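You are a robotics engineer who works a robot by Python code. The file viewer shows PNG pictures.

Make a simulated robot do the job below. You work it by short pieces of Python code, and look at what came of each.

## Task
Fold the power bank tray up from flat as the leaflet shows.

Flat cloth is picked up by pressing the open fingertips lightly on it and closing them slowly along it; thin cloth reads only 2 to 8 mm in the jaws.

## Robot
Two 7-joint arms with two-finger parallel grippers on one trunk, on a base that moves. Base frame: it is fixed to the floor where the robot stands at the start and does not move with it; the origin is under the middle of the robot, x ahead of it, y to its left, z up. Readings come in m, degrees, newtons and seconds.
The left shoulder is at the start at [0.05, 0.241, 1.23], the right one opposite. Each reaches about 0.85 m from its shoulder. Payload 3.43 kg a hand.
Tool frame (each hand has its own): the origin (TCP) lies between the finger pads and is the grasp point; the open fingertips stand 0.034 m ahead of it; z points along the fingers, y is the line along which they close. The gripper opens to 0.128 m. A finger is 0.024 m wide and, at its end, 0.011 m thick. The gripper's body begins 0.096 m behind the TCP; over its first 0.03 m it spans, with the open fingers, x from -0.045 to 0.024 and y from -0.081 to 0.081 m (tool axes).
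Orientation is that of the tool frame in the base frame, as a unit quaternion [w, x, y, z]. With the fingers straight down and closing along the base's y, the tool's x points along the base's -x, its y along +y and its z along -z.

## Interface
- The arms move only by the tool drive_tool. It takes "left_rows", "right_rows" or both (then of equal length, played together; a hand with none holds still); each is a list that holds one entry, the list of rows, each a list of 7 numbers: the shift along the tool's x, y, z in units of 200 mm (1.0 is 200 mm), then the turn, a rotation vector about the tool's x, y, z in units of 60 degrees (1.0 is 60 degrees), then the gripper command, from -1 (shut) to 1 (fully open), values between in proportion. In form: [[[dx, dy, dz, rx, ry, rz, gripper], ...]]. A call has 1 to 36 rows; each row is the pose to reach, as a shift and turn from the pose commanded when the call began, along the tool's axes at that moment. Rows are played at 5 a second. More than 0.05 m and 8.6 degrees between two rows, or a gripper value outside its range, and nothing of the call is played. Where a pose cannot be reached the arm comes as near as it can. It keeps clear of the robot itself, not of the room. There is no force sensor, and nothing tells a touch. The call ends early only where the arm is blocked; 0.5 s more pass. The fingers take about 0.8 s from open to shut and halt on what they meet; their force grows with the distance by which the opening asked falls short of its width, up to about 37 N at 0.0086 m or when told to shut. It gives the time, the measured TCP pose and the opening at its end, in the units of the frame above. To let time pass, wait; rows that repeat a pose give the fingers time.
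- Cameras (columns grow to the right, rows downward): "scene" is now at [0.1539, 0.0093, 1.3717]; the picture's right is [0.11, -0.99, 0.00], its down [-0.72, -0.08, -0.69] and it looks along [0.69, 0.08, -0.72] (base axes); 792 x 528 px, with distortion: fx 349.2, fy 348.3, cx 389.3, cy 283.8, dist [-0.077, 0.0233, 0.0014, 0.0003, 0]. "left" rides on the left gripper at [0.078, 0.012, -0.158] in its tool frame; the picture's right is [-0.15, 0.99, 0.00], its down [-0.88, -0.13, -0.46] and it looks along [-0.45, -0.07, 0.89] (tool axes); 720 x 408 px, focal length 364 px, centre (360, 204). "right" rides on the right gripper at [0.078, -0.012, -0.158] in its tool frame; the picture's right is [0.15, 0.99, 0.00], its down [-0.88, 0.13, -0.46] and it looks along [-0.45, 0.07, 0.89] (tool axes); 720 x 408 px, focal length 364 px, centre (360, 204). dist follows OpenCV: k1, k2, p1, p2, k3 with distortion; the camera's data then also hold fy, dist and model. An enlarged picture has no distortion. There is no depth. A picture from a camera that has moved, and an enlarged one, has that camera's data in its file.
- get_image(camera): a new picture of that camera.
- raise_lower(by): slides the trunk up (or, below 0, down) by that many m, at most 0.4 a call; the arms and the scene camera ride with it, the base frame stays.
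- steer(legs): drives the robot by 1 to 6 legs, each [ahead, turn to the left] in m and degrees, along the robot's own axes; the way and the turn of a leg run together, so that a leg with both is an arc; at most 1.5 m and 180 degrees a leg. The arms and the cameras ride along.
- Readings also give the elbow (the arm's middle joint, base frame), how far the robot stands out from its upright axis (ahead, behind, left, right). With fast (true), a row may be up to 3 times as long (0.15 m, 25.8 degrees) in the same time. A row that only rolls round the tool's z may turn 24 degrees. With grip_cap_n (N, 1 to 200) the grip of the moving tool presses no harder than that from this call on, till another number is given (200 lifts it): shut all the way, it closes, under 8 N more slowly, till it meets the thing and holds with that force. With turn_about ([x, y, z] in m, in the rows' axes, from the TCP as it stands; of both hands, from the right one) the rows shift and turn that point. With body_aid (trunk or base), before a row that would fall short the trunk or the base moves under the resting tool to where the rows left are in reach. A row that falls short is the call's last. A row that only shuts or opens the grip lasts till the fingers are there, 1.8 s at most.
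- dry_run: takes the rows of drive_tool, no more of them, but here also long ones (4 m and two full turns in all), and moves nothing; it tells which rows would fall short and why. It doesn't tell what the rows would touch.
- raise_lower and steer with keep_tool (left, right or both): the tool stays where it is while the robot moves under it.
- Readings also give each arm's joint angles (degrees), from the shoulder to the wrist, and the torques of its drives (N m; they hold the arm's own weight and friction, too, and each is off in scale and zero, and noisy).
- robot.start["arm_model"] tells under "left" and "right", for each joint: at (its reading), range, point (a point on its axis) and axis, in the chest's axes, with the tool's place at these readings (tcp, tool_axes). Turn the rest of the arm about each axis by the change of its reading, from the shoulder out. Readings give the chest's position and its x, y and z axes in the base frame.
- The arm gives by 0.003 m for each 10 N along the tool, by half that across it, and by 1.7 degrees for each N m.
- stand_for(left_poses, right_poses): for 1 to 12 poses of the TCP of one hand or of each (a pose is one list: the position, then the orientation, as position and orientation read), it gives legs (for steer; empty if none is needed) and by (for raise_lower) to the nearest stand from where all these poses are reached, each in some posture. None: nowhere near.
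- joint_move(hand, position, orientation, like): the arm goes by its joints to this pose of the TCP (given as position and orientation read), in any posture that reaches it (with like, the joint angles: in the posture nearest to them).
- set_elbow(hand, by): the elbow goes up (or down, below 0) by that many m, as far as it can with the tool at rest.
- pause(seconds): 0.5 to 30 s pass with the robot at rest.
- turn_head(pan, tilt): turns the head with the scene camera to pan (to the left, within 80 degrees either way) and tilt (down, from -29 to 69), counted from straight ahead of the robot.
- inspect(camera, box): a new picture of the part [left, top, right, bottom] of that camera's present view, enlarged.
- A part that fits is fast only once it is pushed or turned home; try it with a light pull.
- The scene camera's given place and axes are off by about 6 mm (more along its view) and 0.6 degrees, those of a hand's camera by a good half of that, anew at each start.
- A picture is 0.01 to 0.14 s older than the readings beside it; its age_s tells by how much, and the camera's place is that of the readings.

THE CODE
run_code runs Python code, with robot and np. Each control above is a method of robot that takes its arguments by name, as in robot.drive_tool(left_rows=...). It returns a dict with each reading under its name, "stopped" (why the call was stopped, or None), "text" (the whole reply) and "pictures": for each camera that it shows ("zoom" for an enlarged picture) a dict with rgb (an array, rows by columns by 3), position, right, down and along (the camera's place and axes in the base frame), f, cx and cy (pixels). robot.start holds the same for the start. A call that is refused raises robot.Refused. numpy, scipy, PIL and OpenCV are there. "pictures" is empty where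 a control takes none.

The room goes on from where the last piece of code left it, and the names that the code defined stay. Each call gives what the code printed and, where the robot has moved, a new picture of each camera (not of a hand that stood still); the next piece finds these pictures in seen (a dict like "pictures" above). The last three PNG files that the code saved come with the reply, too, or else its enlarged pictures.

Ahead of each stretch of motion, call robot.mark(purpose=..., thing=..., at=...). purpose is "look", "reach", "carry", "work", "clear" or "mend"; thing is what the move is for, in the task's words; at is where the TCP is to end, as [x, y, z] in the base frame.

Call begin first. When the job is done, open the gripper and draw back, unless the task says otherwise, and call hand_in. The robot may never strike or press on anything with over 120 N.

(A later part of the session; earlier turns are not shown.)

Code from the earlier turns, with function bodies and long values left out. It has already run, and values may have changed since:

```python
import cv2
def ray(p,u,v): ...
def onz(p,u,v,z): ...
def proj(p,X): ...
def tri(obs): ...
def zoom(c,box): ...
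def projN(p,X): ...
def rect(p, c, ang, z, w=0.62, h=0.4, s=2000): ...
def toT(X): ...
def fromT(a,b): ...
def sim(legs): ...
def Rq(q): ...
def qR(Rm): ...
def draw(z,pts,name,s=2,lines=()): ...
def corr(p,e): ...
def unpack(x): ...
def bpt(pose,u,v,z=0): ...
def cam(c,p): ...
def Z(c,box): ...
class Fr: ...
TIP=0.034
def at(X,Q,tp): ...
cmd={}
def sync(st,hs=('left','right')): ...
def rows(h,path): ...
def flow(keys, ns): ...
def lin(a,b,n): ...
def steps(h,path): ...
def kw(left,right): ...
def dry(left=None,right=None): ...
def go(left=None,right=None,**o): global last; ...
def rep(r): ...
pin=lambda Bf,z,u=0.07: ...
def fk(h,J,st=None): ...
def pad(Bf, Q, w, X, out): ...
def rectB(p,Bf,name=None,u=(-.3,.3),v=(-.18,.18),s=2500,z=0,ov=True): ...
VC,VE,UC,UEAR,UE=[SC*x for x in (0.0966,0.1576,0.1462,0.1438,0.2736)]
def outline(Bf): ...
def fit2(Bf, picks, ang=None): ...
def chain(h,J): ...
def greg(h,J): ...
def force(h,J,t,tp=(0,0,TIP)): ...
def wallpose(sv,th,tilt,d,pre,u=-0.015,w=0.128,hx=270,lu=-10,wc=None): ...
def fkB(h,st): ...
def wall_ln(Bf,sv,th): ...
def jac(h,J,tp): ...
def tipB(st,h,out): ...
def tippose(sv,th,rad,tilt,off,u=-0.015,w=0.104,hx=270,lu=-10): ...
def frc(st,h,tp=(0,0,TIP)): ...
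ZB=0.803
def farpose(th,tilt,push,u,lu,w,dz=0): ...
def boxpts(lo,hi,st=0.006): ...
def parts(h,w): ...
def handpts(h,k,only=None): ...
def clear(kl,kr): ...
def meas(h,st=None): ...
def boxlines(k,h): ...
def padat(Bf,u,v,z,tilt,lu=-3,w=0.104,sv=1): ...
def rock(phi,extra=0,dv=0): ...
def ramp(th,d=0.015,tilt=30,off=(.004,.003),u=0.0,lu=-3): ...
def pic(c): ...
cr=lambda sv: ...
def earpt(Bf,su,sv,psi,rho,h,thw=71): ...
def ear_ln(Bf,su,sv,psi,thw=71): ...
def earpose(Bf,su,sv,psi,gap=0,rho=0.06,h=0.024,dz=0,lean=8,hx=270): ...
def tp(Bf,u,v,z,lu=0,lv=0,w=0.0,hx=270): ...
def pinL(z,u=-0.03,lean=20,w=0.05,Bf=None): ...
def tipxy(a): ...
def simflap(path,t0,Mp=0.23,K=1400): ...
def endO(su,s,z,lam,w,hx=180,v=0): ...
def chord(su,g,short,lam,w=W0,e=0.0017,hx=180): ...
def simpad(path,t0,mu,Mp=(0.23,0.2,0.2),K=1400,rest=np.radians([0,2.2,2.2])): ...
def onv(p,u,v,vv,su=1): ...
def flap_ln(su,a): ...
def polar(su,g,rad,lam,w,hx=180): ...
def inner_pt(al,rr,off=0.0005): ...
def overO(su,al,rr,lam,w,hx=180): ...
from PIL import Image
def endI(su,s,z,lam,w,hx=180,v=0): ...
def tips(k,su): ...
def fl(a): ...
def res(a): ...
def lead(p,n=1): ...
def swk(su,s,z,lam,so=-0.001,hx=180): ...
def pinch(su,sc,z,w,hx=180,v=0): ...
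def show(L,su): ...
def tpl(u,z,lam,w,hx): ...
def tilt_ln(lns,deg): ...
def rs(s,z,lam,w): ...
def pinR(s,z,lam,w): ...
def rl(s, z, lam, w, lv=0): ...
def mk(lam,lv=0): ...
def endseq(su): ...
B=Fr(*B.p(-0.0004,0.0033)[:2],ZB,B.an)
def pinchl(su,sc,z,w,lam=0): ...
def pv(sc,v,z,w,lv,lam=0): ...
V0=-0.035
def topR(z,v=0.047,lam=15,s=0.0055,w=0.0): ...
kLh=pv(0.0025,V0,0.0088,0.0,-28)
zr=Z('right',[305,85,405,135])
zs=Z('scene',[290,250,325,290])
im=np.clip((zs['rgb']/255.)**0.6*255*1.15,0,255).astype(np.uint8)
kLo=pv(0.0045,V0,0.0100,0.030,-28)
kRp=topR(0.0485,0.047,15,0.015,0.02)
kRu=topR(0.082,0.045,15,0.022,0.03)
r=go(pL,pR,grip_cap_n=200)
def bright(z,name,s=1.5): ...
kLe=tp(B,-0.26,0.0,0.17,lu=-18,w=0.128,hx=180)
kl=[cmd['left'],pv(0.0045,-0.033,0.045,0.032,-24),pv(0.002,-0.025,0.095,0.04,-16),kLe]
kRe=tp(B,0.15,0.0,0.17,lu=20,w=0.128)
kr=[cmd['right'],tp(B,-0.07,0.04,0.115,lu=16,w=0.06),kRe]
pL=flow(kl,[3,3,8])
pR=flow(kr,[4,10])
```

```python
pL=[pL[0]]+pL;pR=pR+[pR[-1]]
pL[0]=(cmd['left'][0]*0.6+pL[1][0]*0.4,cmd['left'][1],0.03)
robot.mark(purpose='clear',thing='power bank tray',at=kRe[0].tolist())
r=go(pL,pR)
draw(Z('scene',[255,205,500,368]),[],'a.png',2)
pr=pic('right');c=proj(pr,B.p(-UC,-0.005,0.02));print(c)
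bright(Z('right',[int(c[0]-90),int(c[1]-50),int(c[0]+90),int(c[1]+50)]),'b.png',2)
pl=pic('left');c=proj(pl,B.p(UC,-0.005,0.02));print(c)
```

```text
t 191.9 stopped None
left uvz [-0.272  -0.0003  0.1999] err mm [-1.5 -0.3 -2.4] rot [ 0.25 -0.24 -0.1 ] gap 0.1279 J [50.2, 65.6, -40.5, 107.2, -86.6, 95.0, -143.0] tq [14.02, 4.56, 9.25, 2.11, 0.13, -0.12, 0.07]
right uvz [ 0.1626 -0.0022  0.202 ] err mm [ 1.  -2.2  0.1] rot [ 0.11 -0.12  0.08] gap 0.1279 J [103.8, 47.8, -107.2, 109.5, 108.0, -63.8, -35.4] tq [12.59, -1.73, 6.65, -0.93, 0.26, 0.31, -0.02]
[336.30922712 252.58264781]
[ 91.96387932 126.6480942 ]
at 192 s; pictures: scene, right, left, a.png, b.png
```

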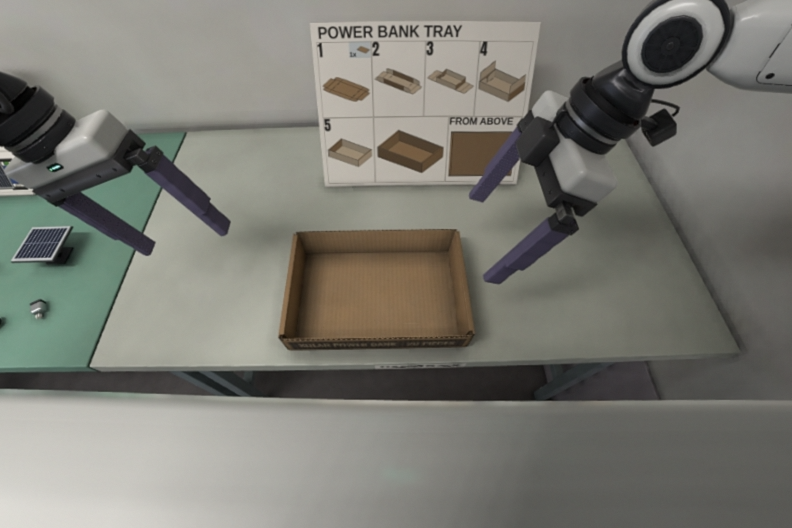

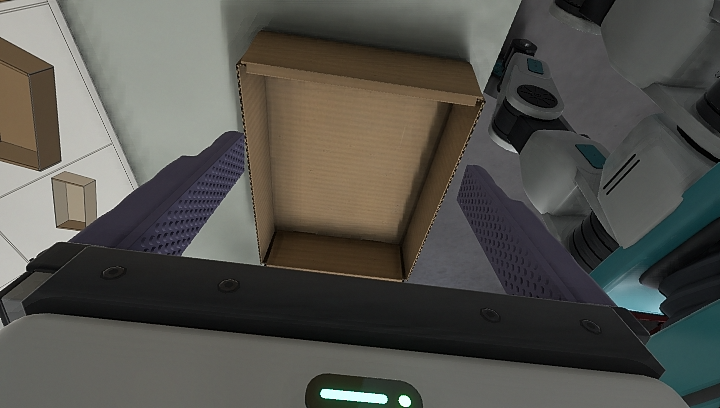

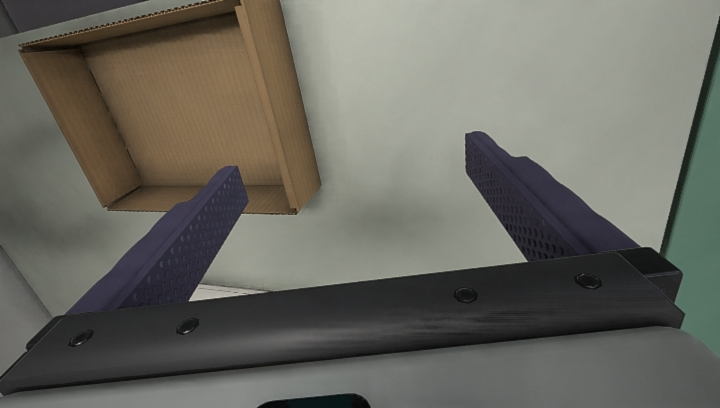

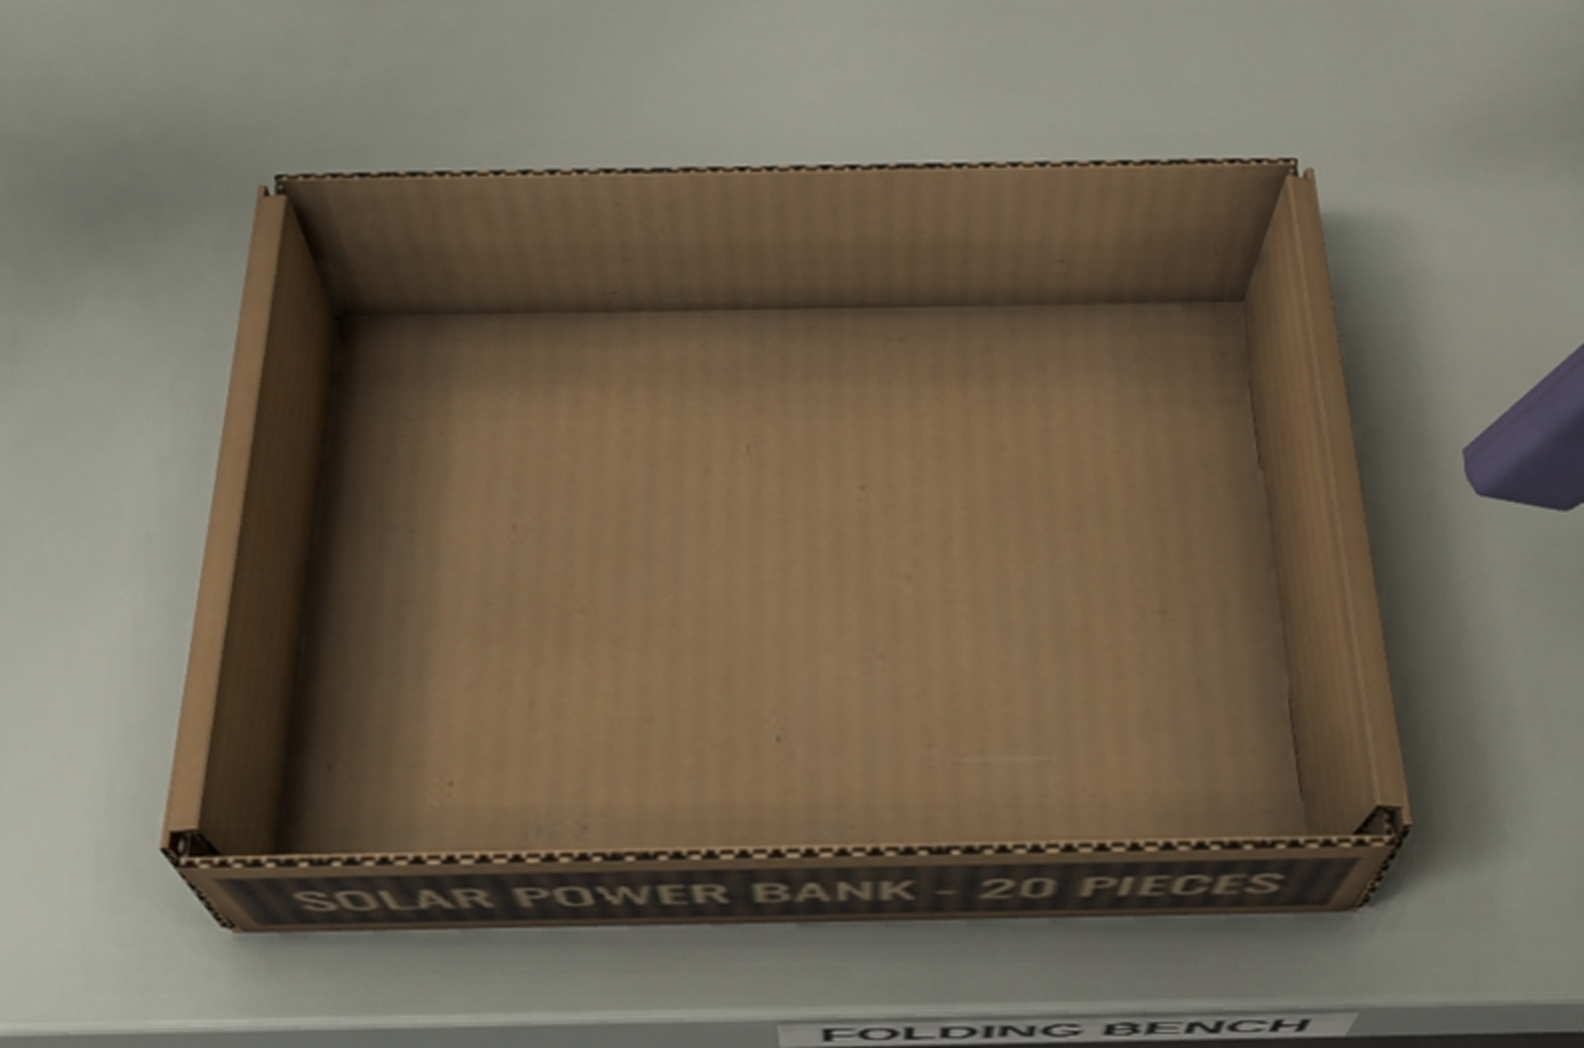

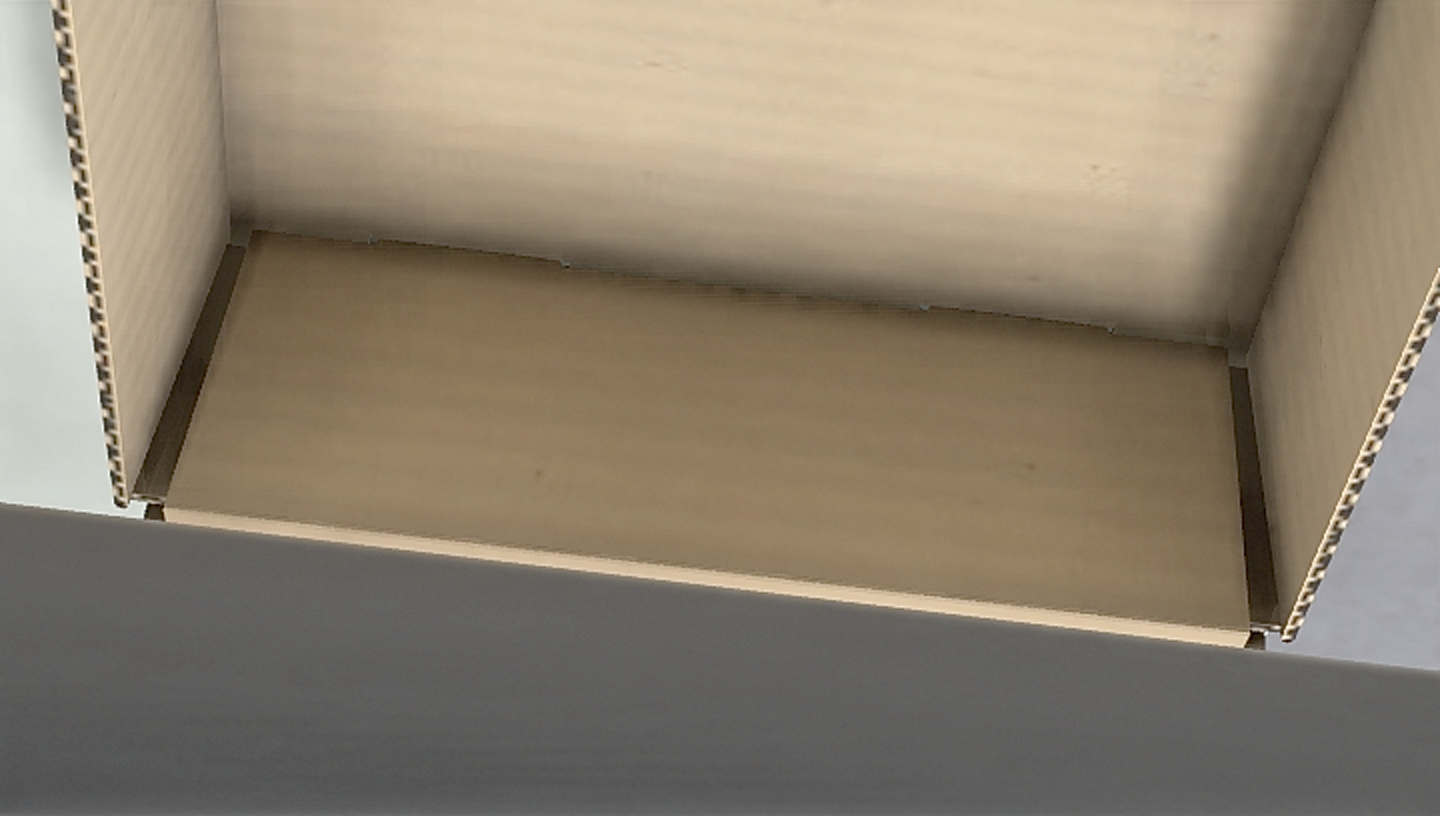

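```python
def tabs(tag):
    a=Z('right',[280,222,400,252]);b=Z('left',[75,45,155,195]);return a,b
a0,b0=tabs(0)
r=robot.pause(seconds=8)
a1,b1=tabs(1)
def br(z): return np.clip((z['rgb']/255.)**0.6*255*1.15,0,255).astype(np.uint8)
h=a0['rgb'].shape[0]
Image.fromarray(cv2.resize(np.vstack([br(a0)[h//4:3*h//4],br(a1)[h//4:3*h//4]]),None,fx=2,fy=2,interpolation=cv2.INTER_CUBIC)).save('a.png')
w=b0['rgb'].shape[1]
Image.fromarray(cv2.resize(np.hstack([br(b0)[:,w//4:3*w//4],br(b1)[:,w//4:3*w//4]]),None,fx=2.2,fy=2.2,interpolation=cv2.INTER_CUBIC)).save('b.png')
zs=Z('scene',[200,200,570,410]);rectB(zs,B,'c.png')
```

```text
at 200 s; pictures: scene, a.png, b.png, c.png
```

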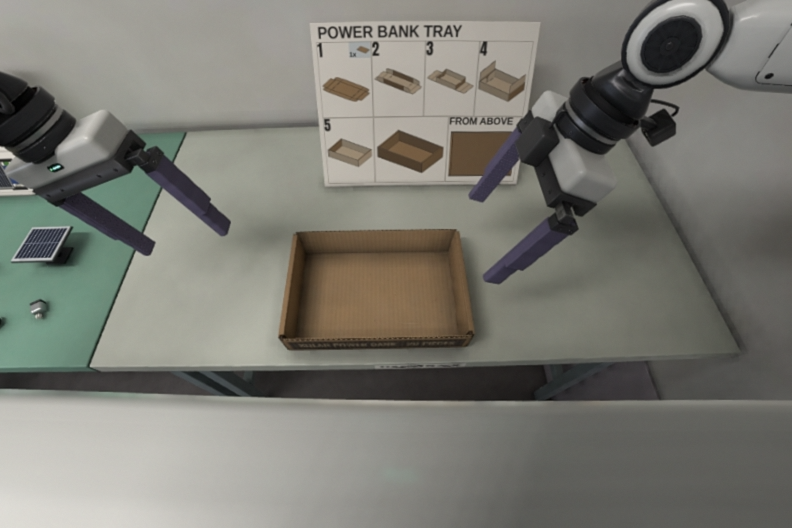

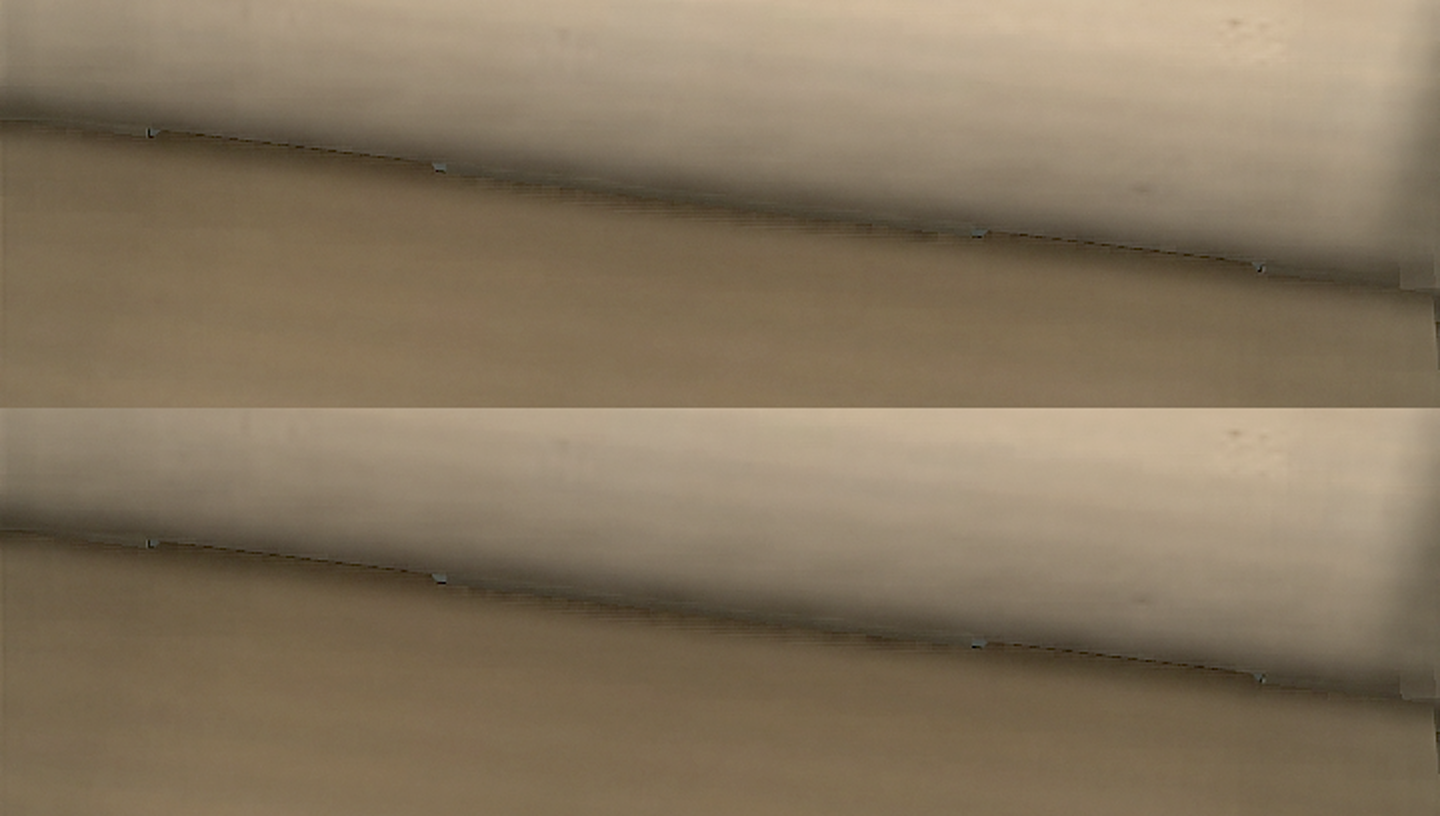

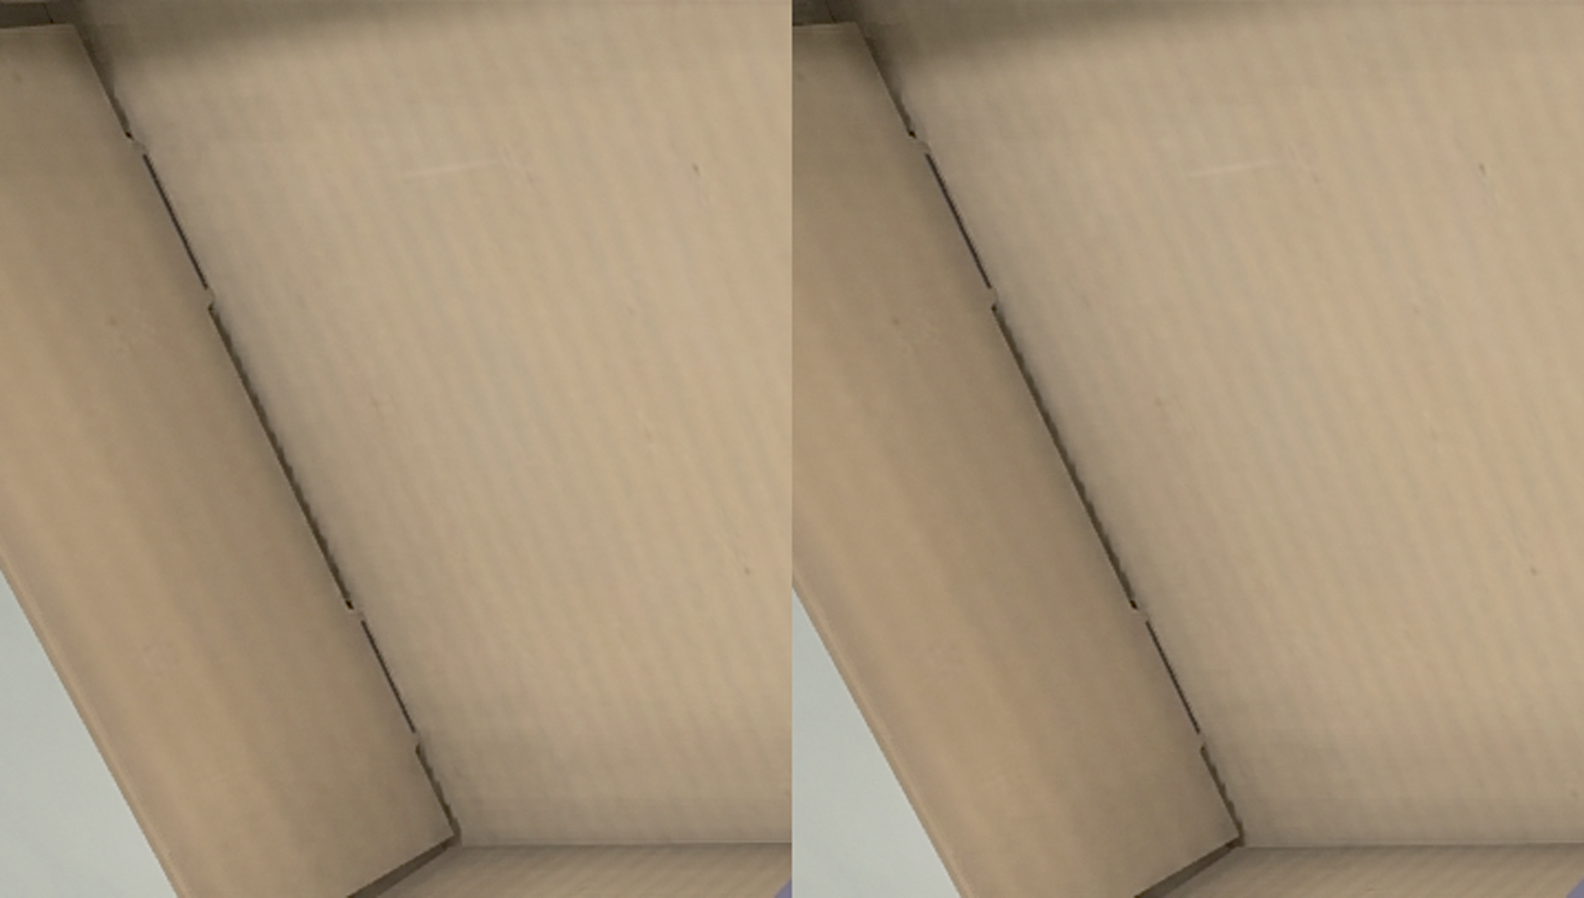

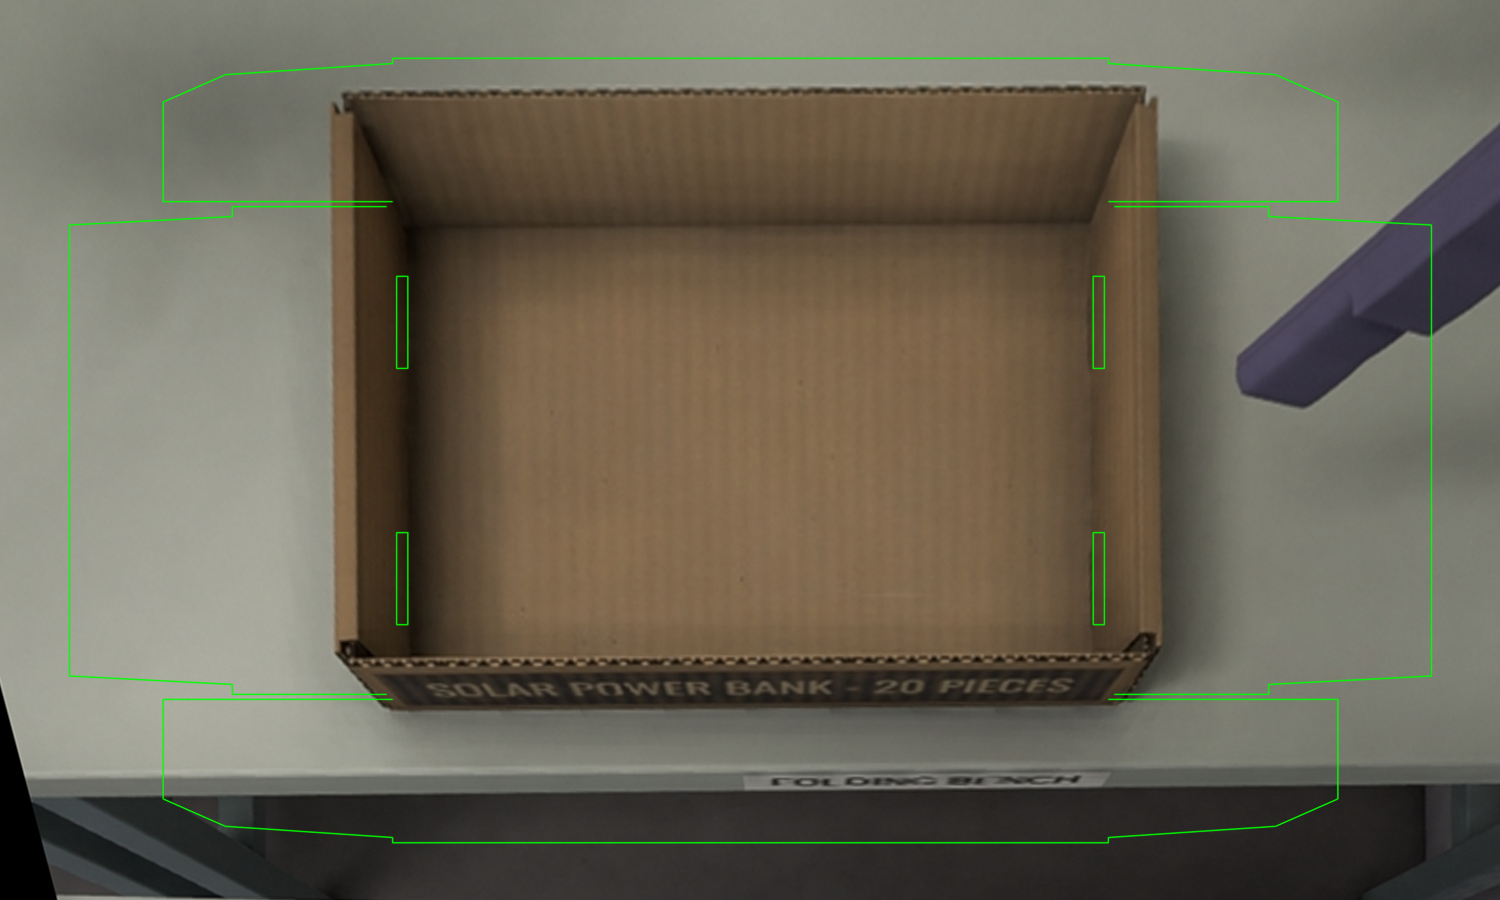

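```python
B=fit2(B,[(-UC,-0.0975,386,709),(UC,-0.0975,1116,705)]) if False else Fr(*B.p(0.0004,-0.0050)[:2],ZB,B.an+np.radians(0.35))
def wallrect(z,su,s=0.0085,zr=(-0.008,0.012),vr=(-0.1,0.1),sv=7000,sz=20000):
    V,Zz=np.meshgrid(vr[0]+np.arange(int((vr[1]-vr[0])*sv))/sv,zr[1]-np.arange(int((zr[1]-zr[0])*sz))/sz)
    X=B.p(su*(UC-s),0,0)+V[...,None]*B.ev+Zz[...,None]*np.array([0,0,1.])
    uv=projN(z,X).astype(np.float32);return cv2.remap(br(z),uv[...,0],uv[...,1],cv2.INTER_CUBIC)
def both():
    a=Z('right',[280,205,400,270]);b1=Z('left',[60,48,180,116]);b2=Z('left',[65,112,185,180])
    A=wallrect(a,-1);Bm=np.hstack([wallrect(b1,1)[:,:700],wallrect(b2,1)[:,700:]]);return A,Bm
A0,B0_=both();Image.fromarray(np.vstack([A0,B0_])).save('a.png')
c1=br(Z('scene',[272,325,302,352]));c2=br(Z('scene',[452,322,482,349]))
Image.fromarray(np.hstack([c1[:,130:660],c2[:,130:660][:,::-1]])).resize((1590,786),Image.BICUBIC).save('b.png')
```

```text
at 200 s; pictures: a.png, b.png
```

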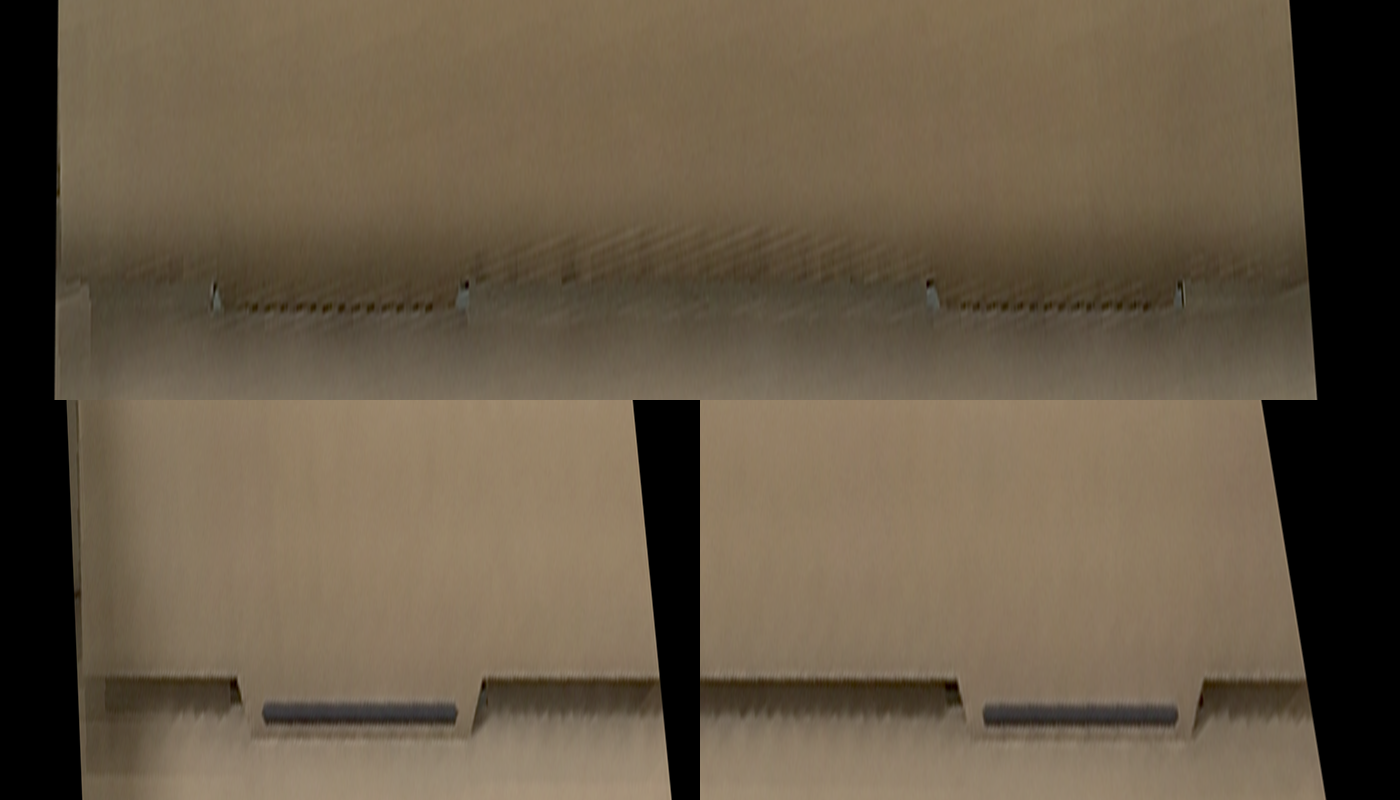

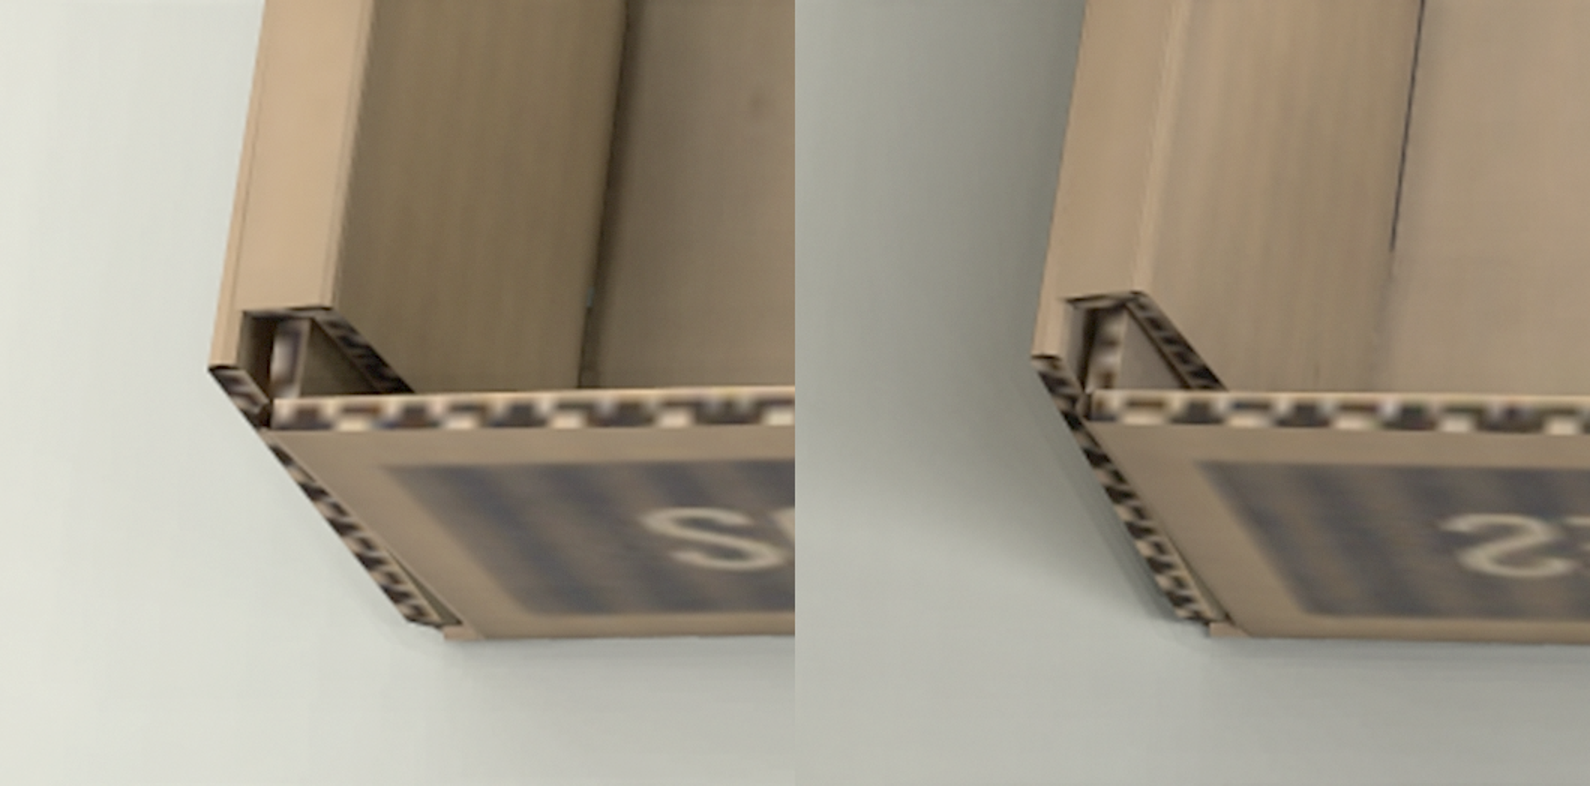

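```python
def pvR(sc,v,z,w,lv,hx=180):
    Q=B.q(hx,lv=lv);return (at(B.p(UC-sc,v,z),Q,[0,0,TIP]),Q,w)
def topL(z,v=0.06,lam=16,s=0.0075,w=0.0,lv=5):
    Q=B.q(180,lu=-lam,lv=lv);return (at(B.p(UC-s,v,z),Q,[0,0,TIP]),Q,w)
q1=tp(B,0.147,-0.025,0.135,lu=10,lv=-12,w=0.085,hx=225);q2=pvR(0.004,-0.042,0.082,0.04,-25,183);q3=pvR(0.004,V0,0.045,0.036,-28);q4=pvR(0.004,V0,0.0105,0.030,-28);q5=pvR(0.004,V0,0.0105,0.0,-28)
pR=flow([cmd['right'],q1,q2,q3,q4],[7,8,3,3])+[(q5[0],q5[1],0.012),q5,q5]
pL=[cmd['left']]*9+flow([cmd['left'],topL(0.125,0.045,17,0.17,0.04,3),topL(0.074)],[8,7])
print(len(pL),len(pR),min(clear(a,b) for a,b in zip(pL,pR)),clear(topL(0.06),q5))
dry(pL,pR)
L_=flap_ln(1,(89,80,100))+flap_ln(-1,(89,90,91))+[wall_ln(B,-1,85)[3:7],wall_ln(B,1,85)[3:7]]
draw(Z('scene',[255,205,500,368]),[],'a.png',2,lines=L_)
```

```text
24 24 (0.0831, 'cam', 'side') (0.0742, 'cam', 'side')
left 24 (np.float64(0.0364), np.float64(0.5))
right 24 (np.float64(0.0133), np.float64(7.7))
every row is in reach
at 200 s; pictures: scene, a.png
```

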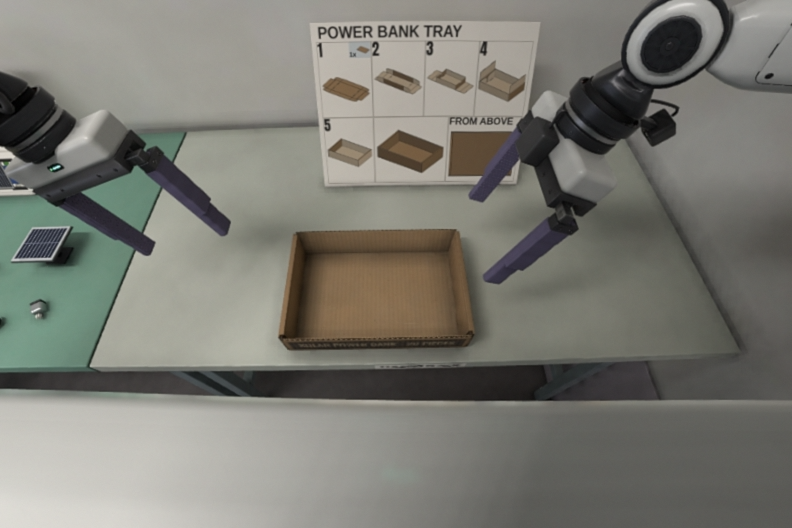

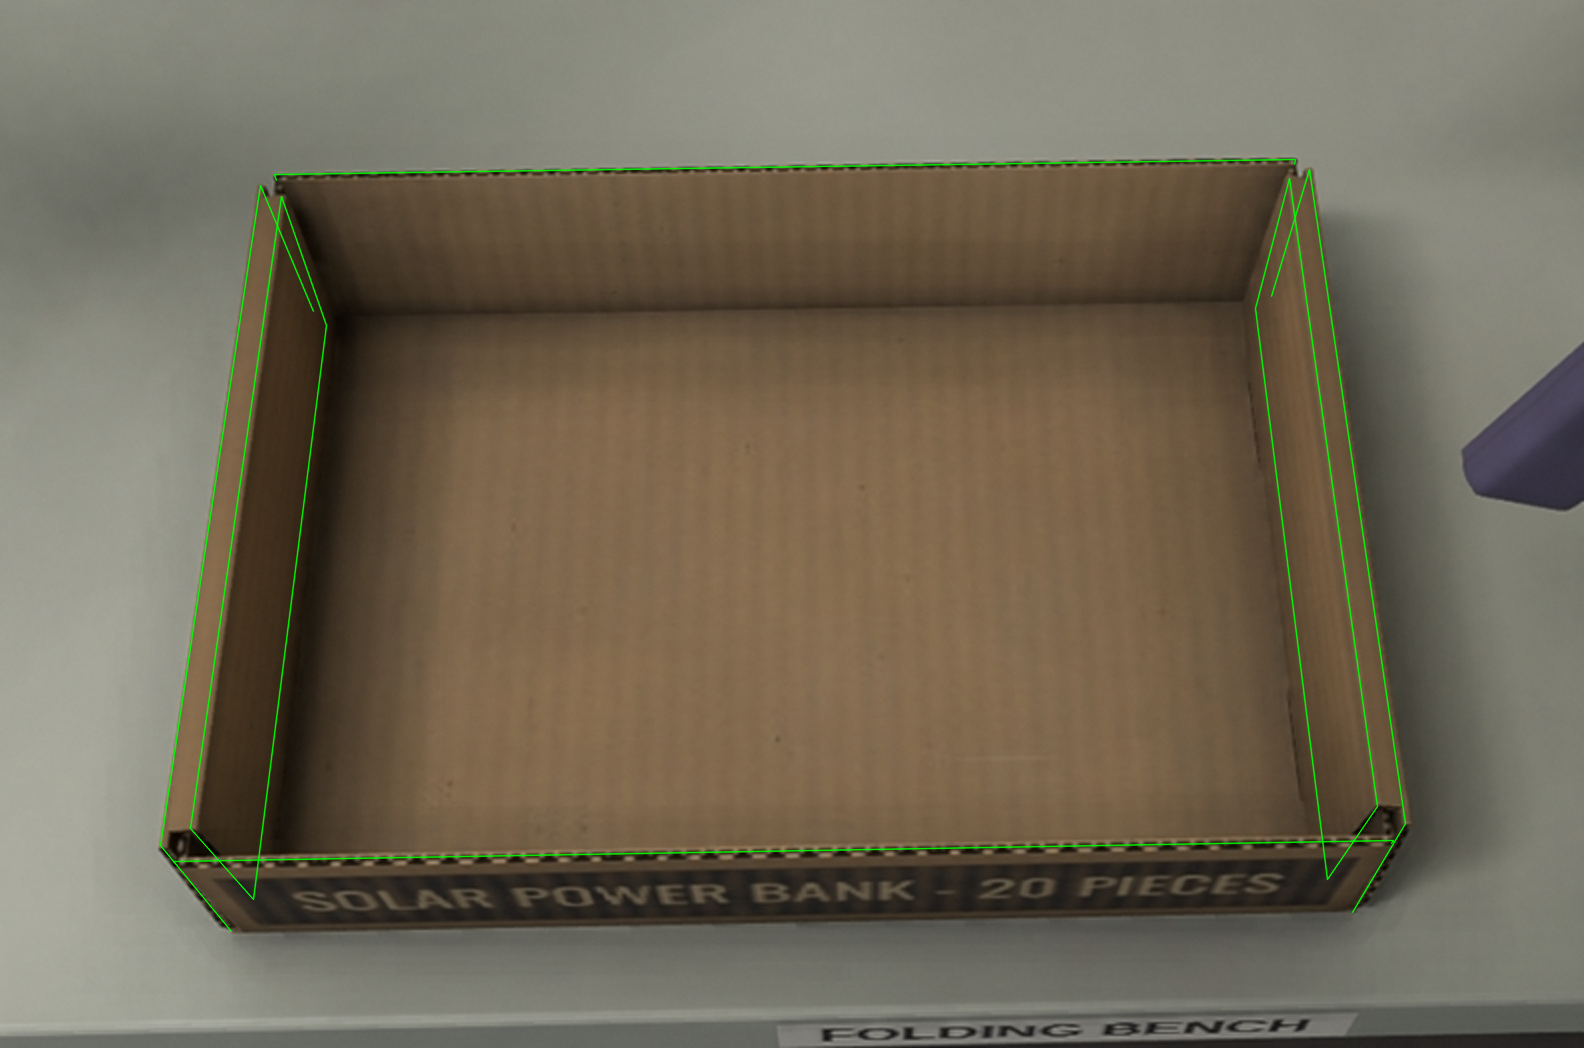

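```python
q2=pvR(0.003,-0.042,0.082,0.04,-25,183);q3=pvR(0.003,V0,0.045,0.036,-28);q4=pvR(0.0035,V0,0.0105,0.028,-28);q5=pvR(0.0035,V0,0.0110,0.0,-28)
pR=flow([cmd['right'],q1,q2,q3,q4],[7,8,3,3])+[(q5[0],q5[1],0.012),q5,q5]
robot.mark(purpose='mend',thing='right inner wall: press its foot out against the ears to seat the tabs',at=q5[0].tolist())
r=go(pL,pR);frc(r,'right');frc(r,'left');print(tips(meas('right'),1))
draw(Z('scene',[400,200,520,350]),[],'a.png',1.5)
pl=pic('left');draw(pl,[B.p(UC-0.0081,0.06,0.062),B.p(UC+0.0015,0.06,0.062),B.p(UC-0.0081,0.0515,0)],'b.png',2)
```

```text
t 205.1 stopped None
left uvz [0.1286 0.0642 0.1051] err mm [-0.1  1.3 -1.5] rot [ 0.19 -0.09 -0.15] gap 0.0001 J [64.7, -2.5, -66.0, 62.1, -111.7, 86.8, -121.3] tq [20.94, -1.84, 7.19, 3.89, 0.1, -0.39, 0.01]
right uvz [ 0.1418 -0.0509  0.0407] err mm [-0.3  0.1 -0.3] rot [-0.19 -0.04  0.06] gap 0.0084 J [83.2, 29.5, -123.6, 127.2, 32.8, -74.9, 113.8] tq [11.01, -0.12, 5.16, 2.07, -0.39, -0.11, -0.02]
right force uvz [-1.   2.8 -5.5] res [-0.55 -0.47  0.45 -0.18  0.06 -0.22  0.01]
left force uvz [-0.4  1.1 -1.3] res [ 0.11  0.56 -0.33  0.3   0.16 -0.13 -0.01]
[-0.0004  0.0106  0.008   0.0106]
at 205 s; pictures: scene, right, left, a.png, b.png
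```

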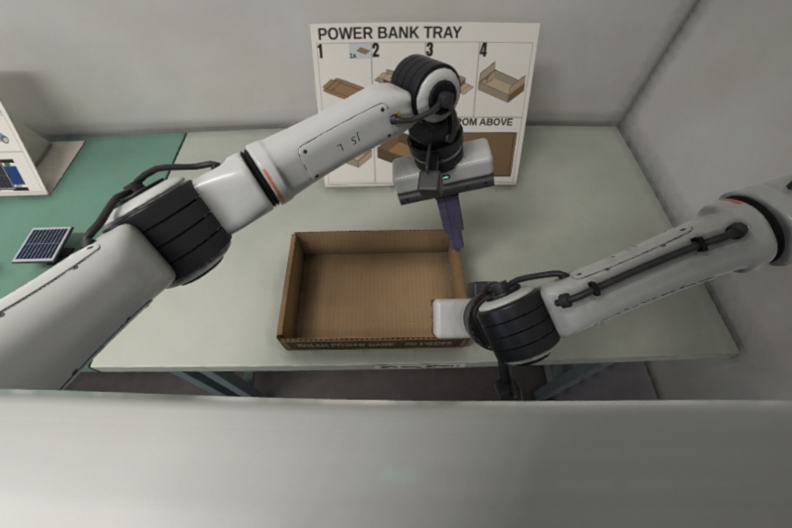

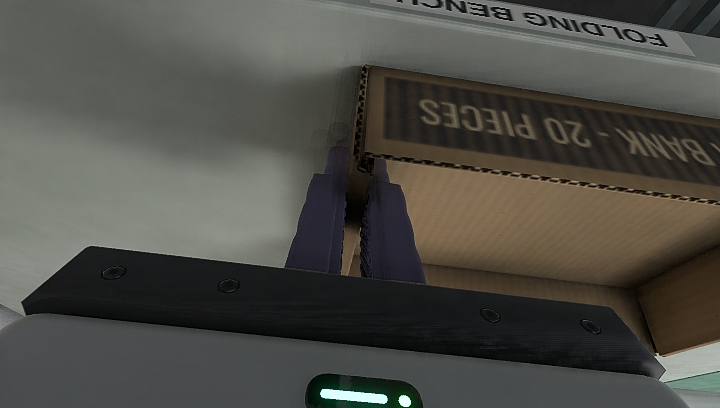

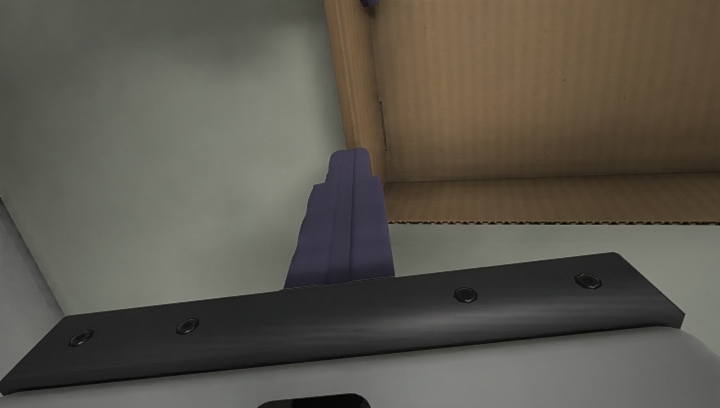

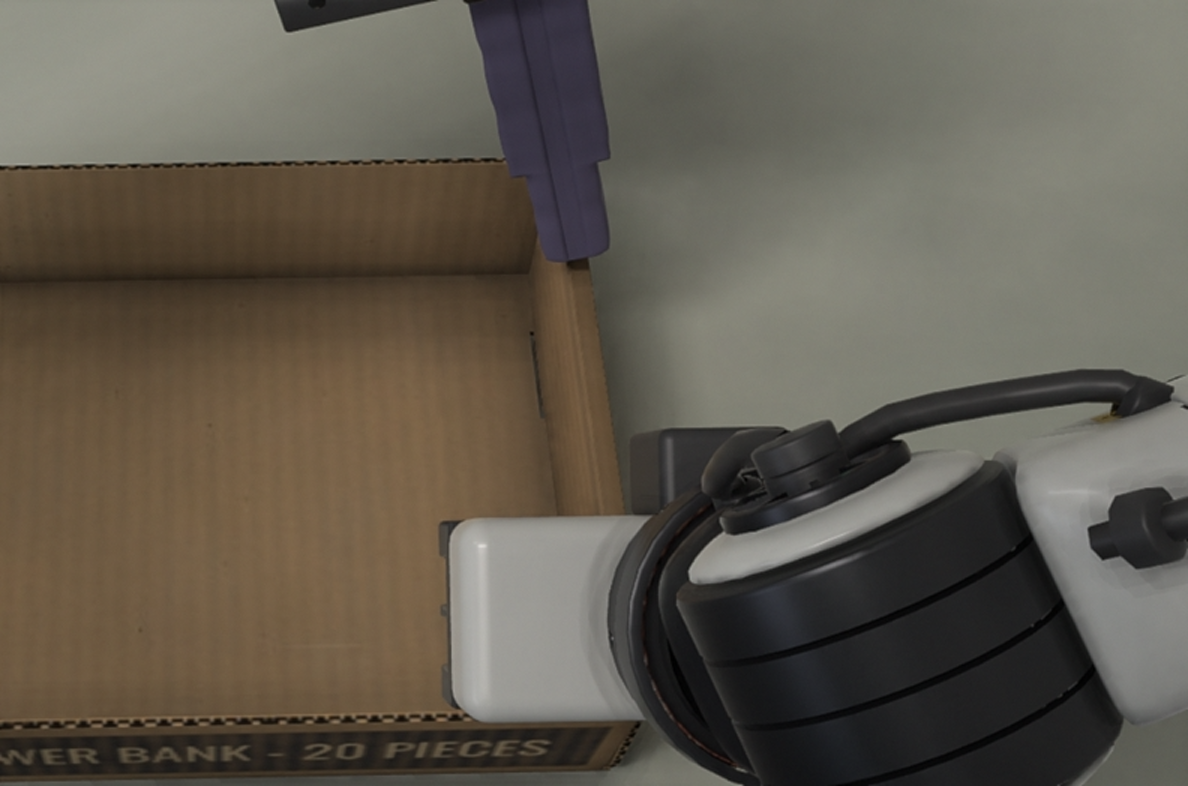

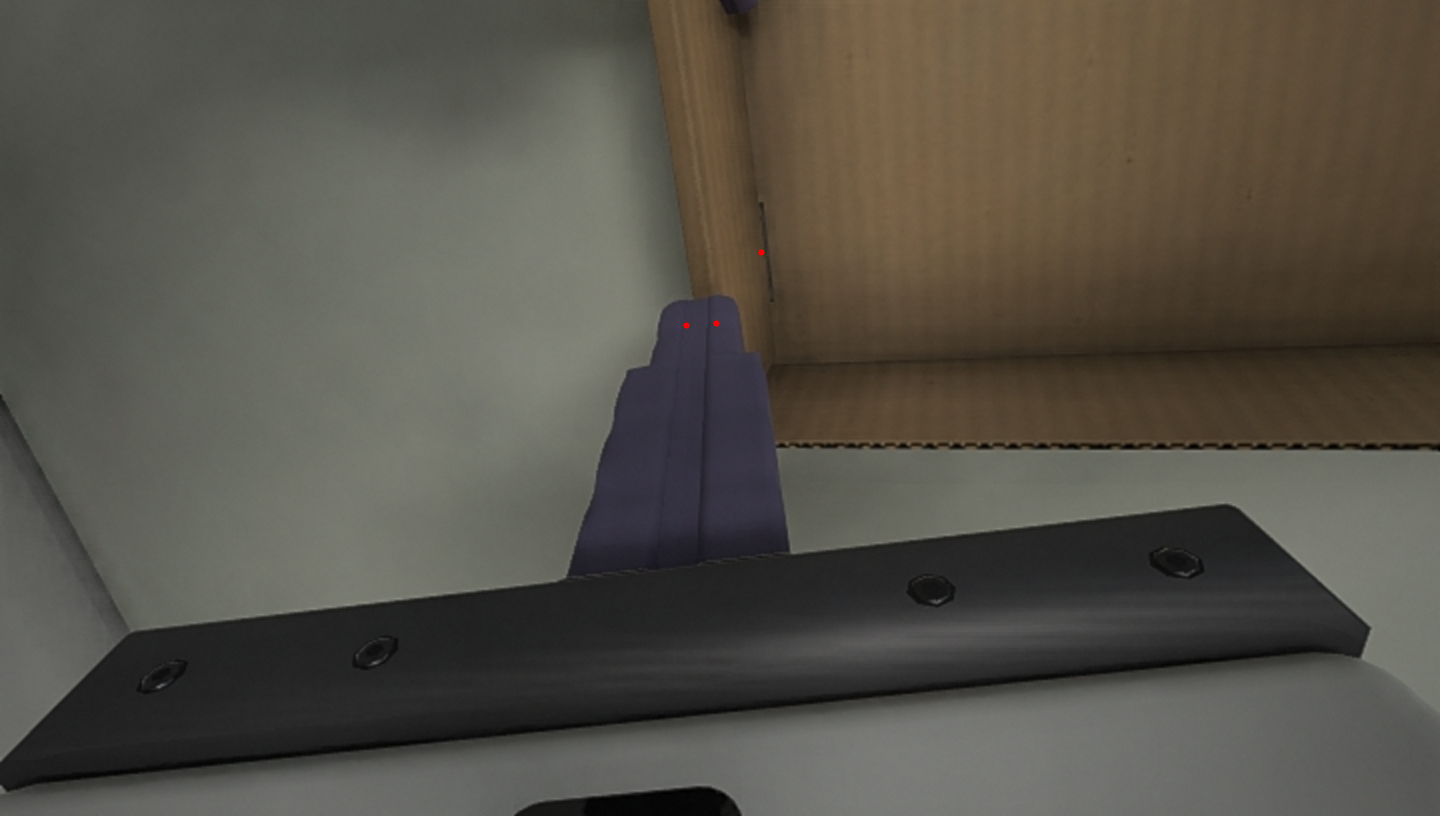

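```python
kLp=topL(0.0515,s=0.0095)
pL=flow([cmd['left'],topL(0.065,s=0.0095),kLp],[2,5])+[kLp]
qh=pvR(0.0035,V0,0.0100,0.0,-28)
pR=lin(cmd['right'],qh,2)+[qh]*(len(pL)-2)
dry(pL,pR)
robot.mark(purpose='work',thing='right inner wall: press its top down so both tabs drop into the slots',at=kLp[0].tolist())
r=go(pL,pR,grip_cap_n=10);frc(r,'right');frc(r,'left');print(tips(meas('left'),1),tips(meas('right'),1))
bright(Z('left',[345,90,420,165]),'a.png',2)
bright(Z('scene',[435,248,470,292]),'b.png',1.5)
```

```text
left 8 (np.float64(0.0051), np.float64(0.0))
right 8 (np.float64(0.0005), np.float64(0.0))
every row is in reach
t 206.8 stopped None
left uvz [0.1272 0.0618 0.0935] err mm [ 0.6 -1.1  9.4] rot [ 0.53 -0.86 -0.16] gap 0.0001 J [63.4, -1.9, -66.6, 62.2, -112.2, 84.9, -122.0] tq [9.58, -0.47, 0.8, 0.52, -0.76, -0.52, -0.02]
right uvz [ 0.143  -0.0522  0.0392] err mm [ 1.  -1.2 -0.8] rot [-0.04  0.16  0.11] gap 0.0093 J [83.1, 29.9, -123.7, 127.1, 32.4, -74.3, 113.6] tq [10.03, -1.28, 4.13, 2.62, 0.17, -0.07, 0.0]
right force uvz [-0.8  0.9 -6.5] res [-0.36 -1.47  0.19 -0.29  0.09 -0.4   0.03]
left force uvz [  5.5   2.1 -26.9] res [-0.26  1.06 -0.09  0.72  0.18 -0.2  -0.04]
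[0.0084 0.0611 0.0085 0.061 ] [-0.002   0.0092  0.0073  0.0092]
at 207 s; pictures: scene, left, a.png, b.png
```

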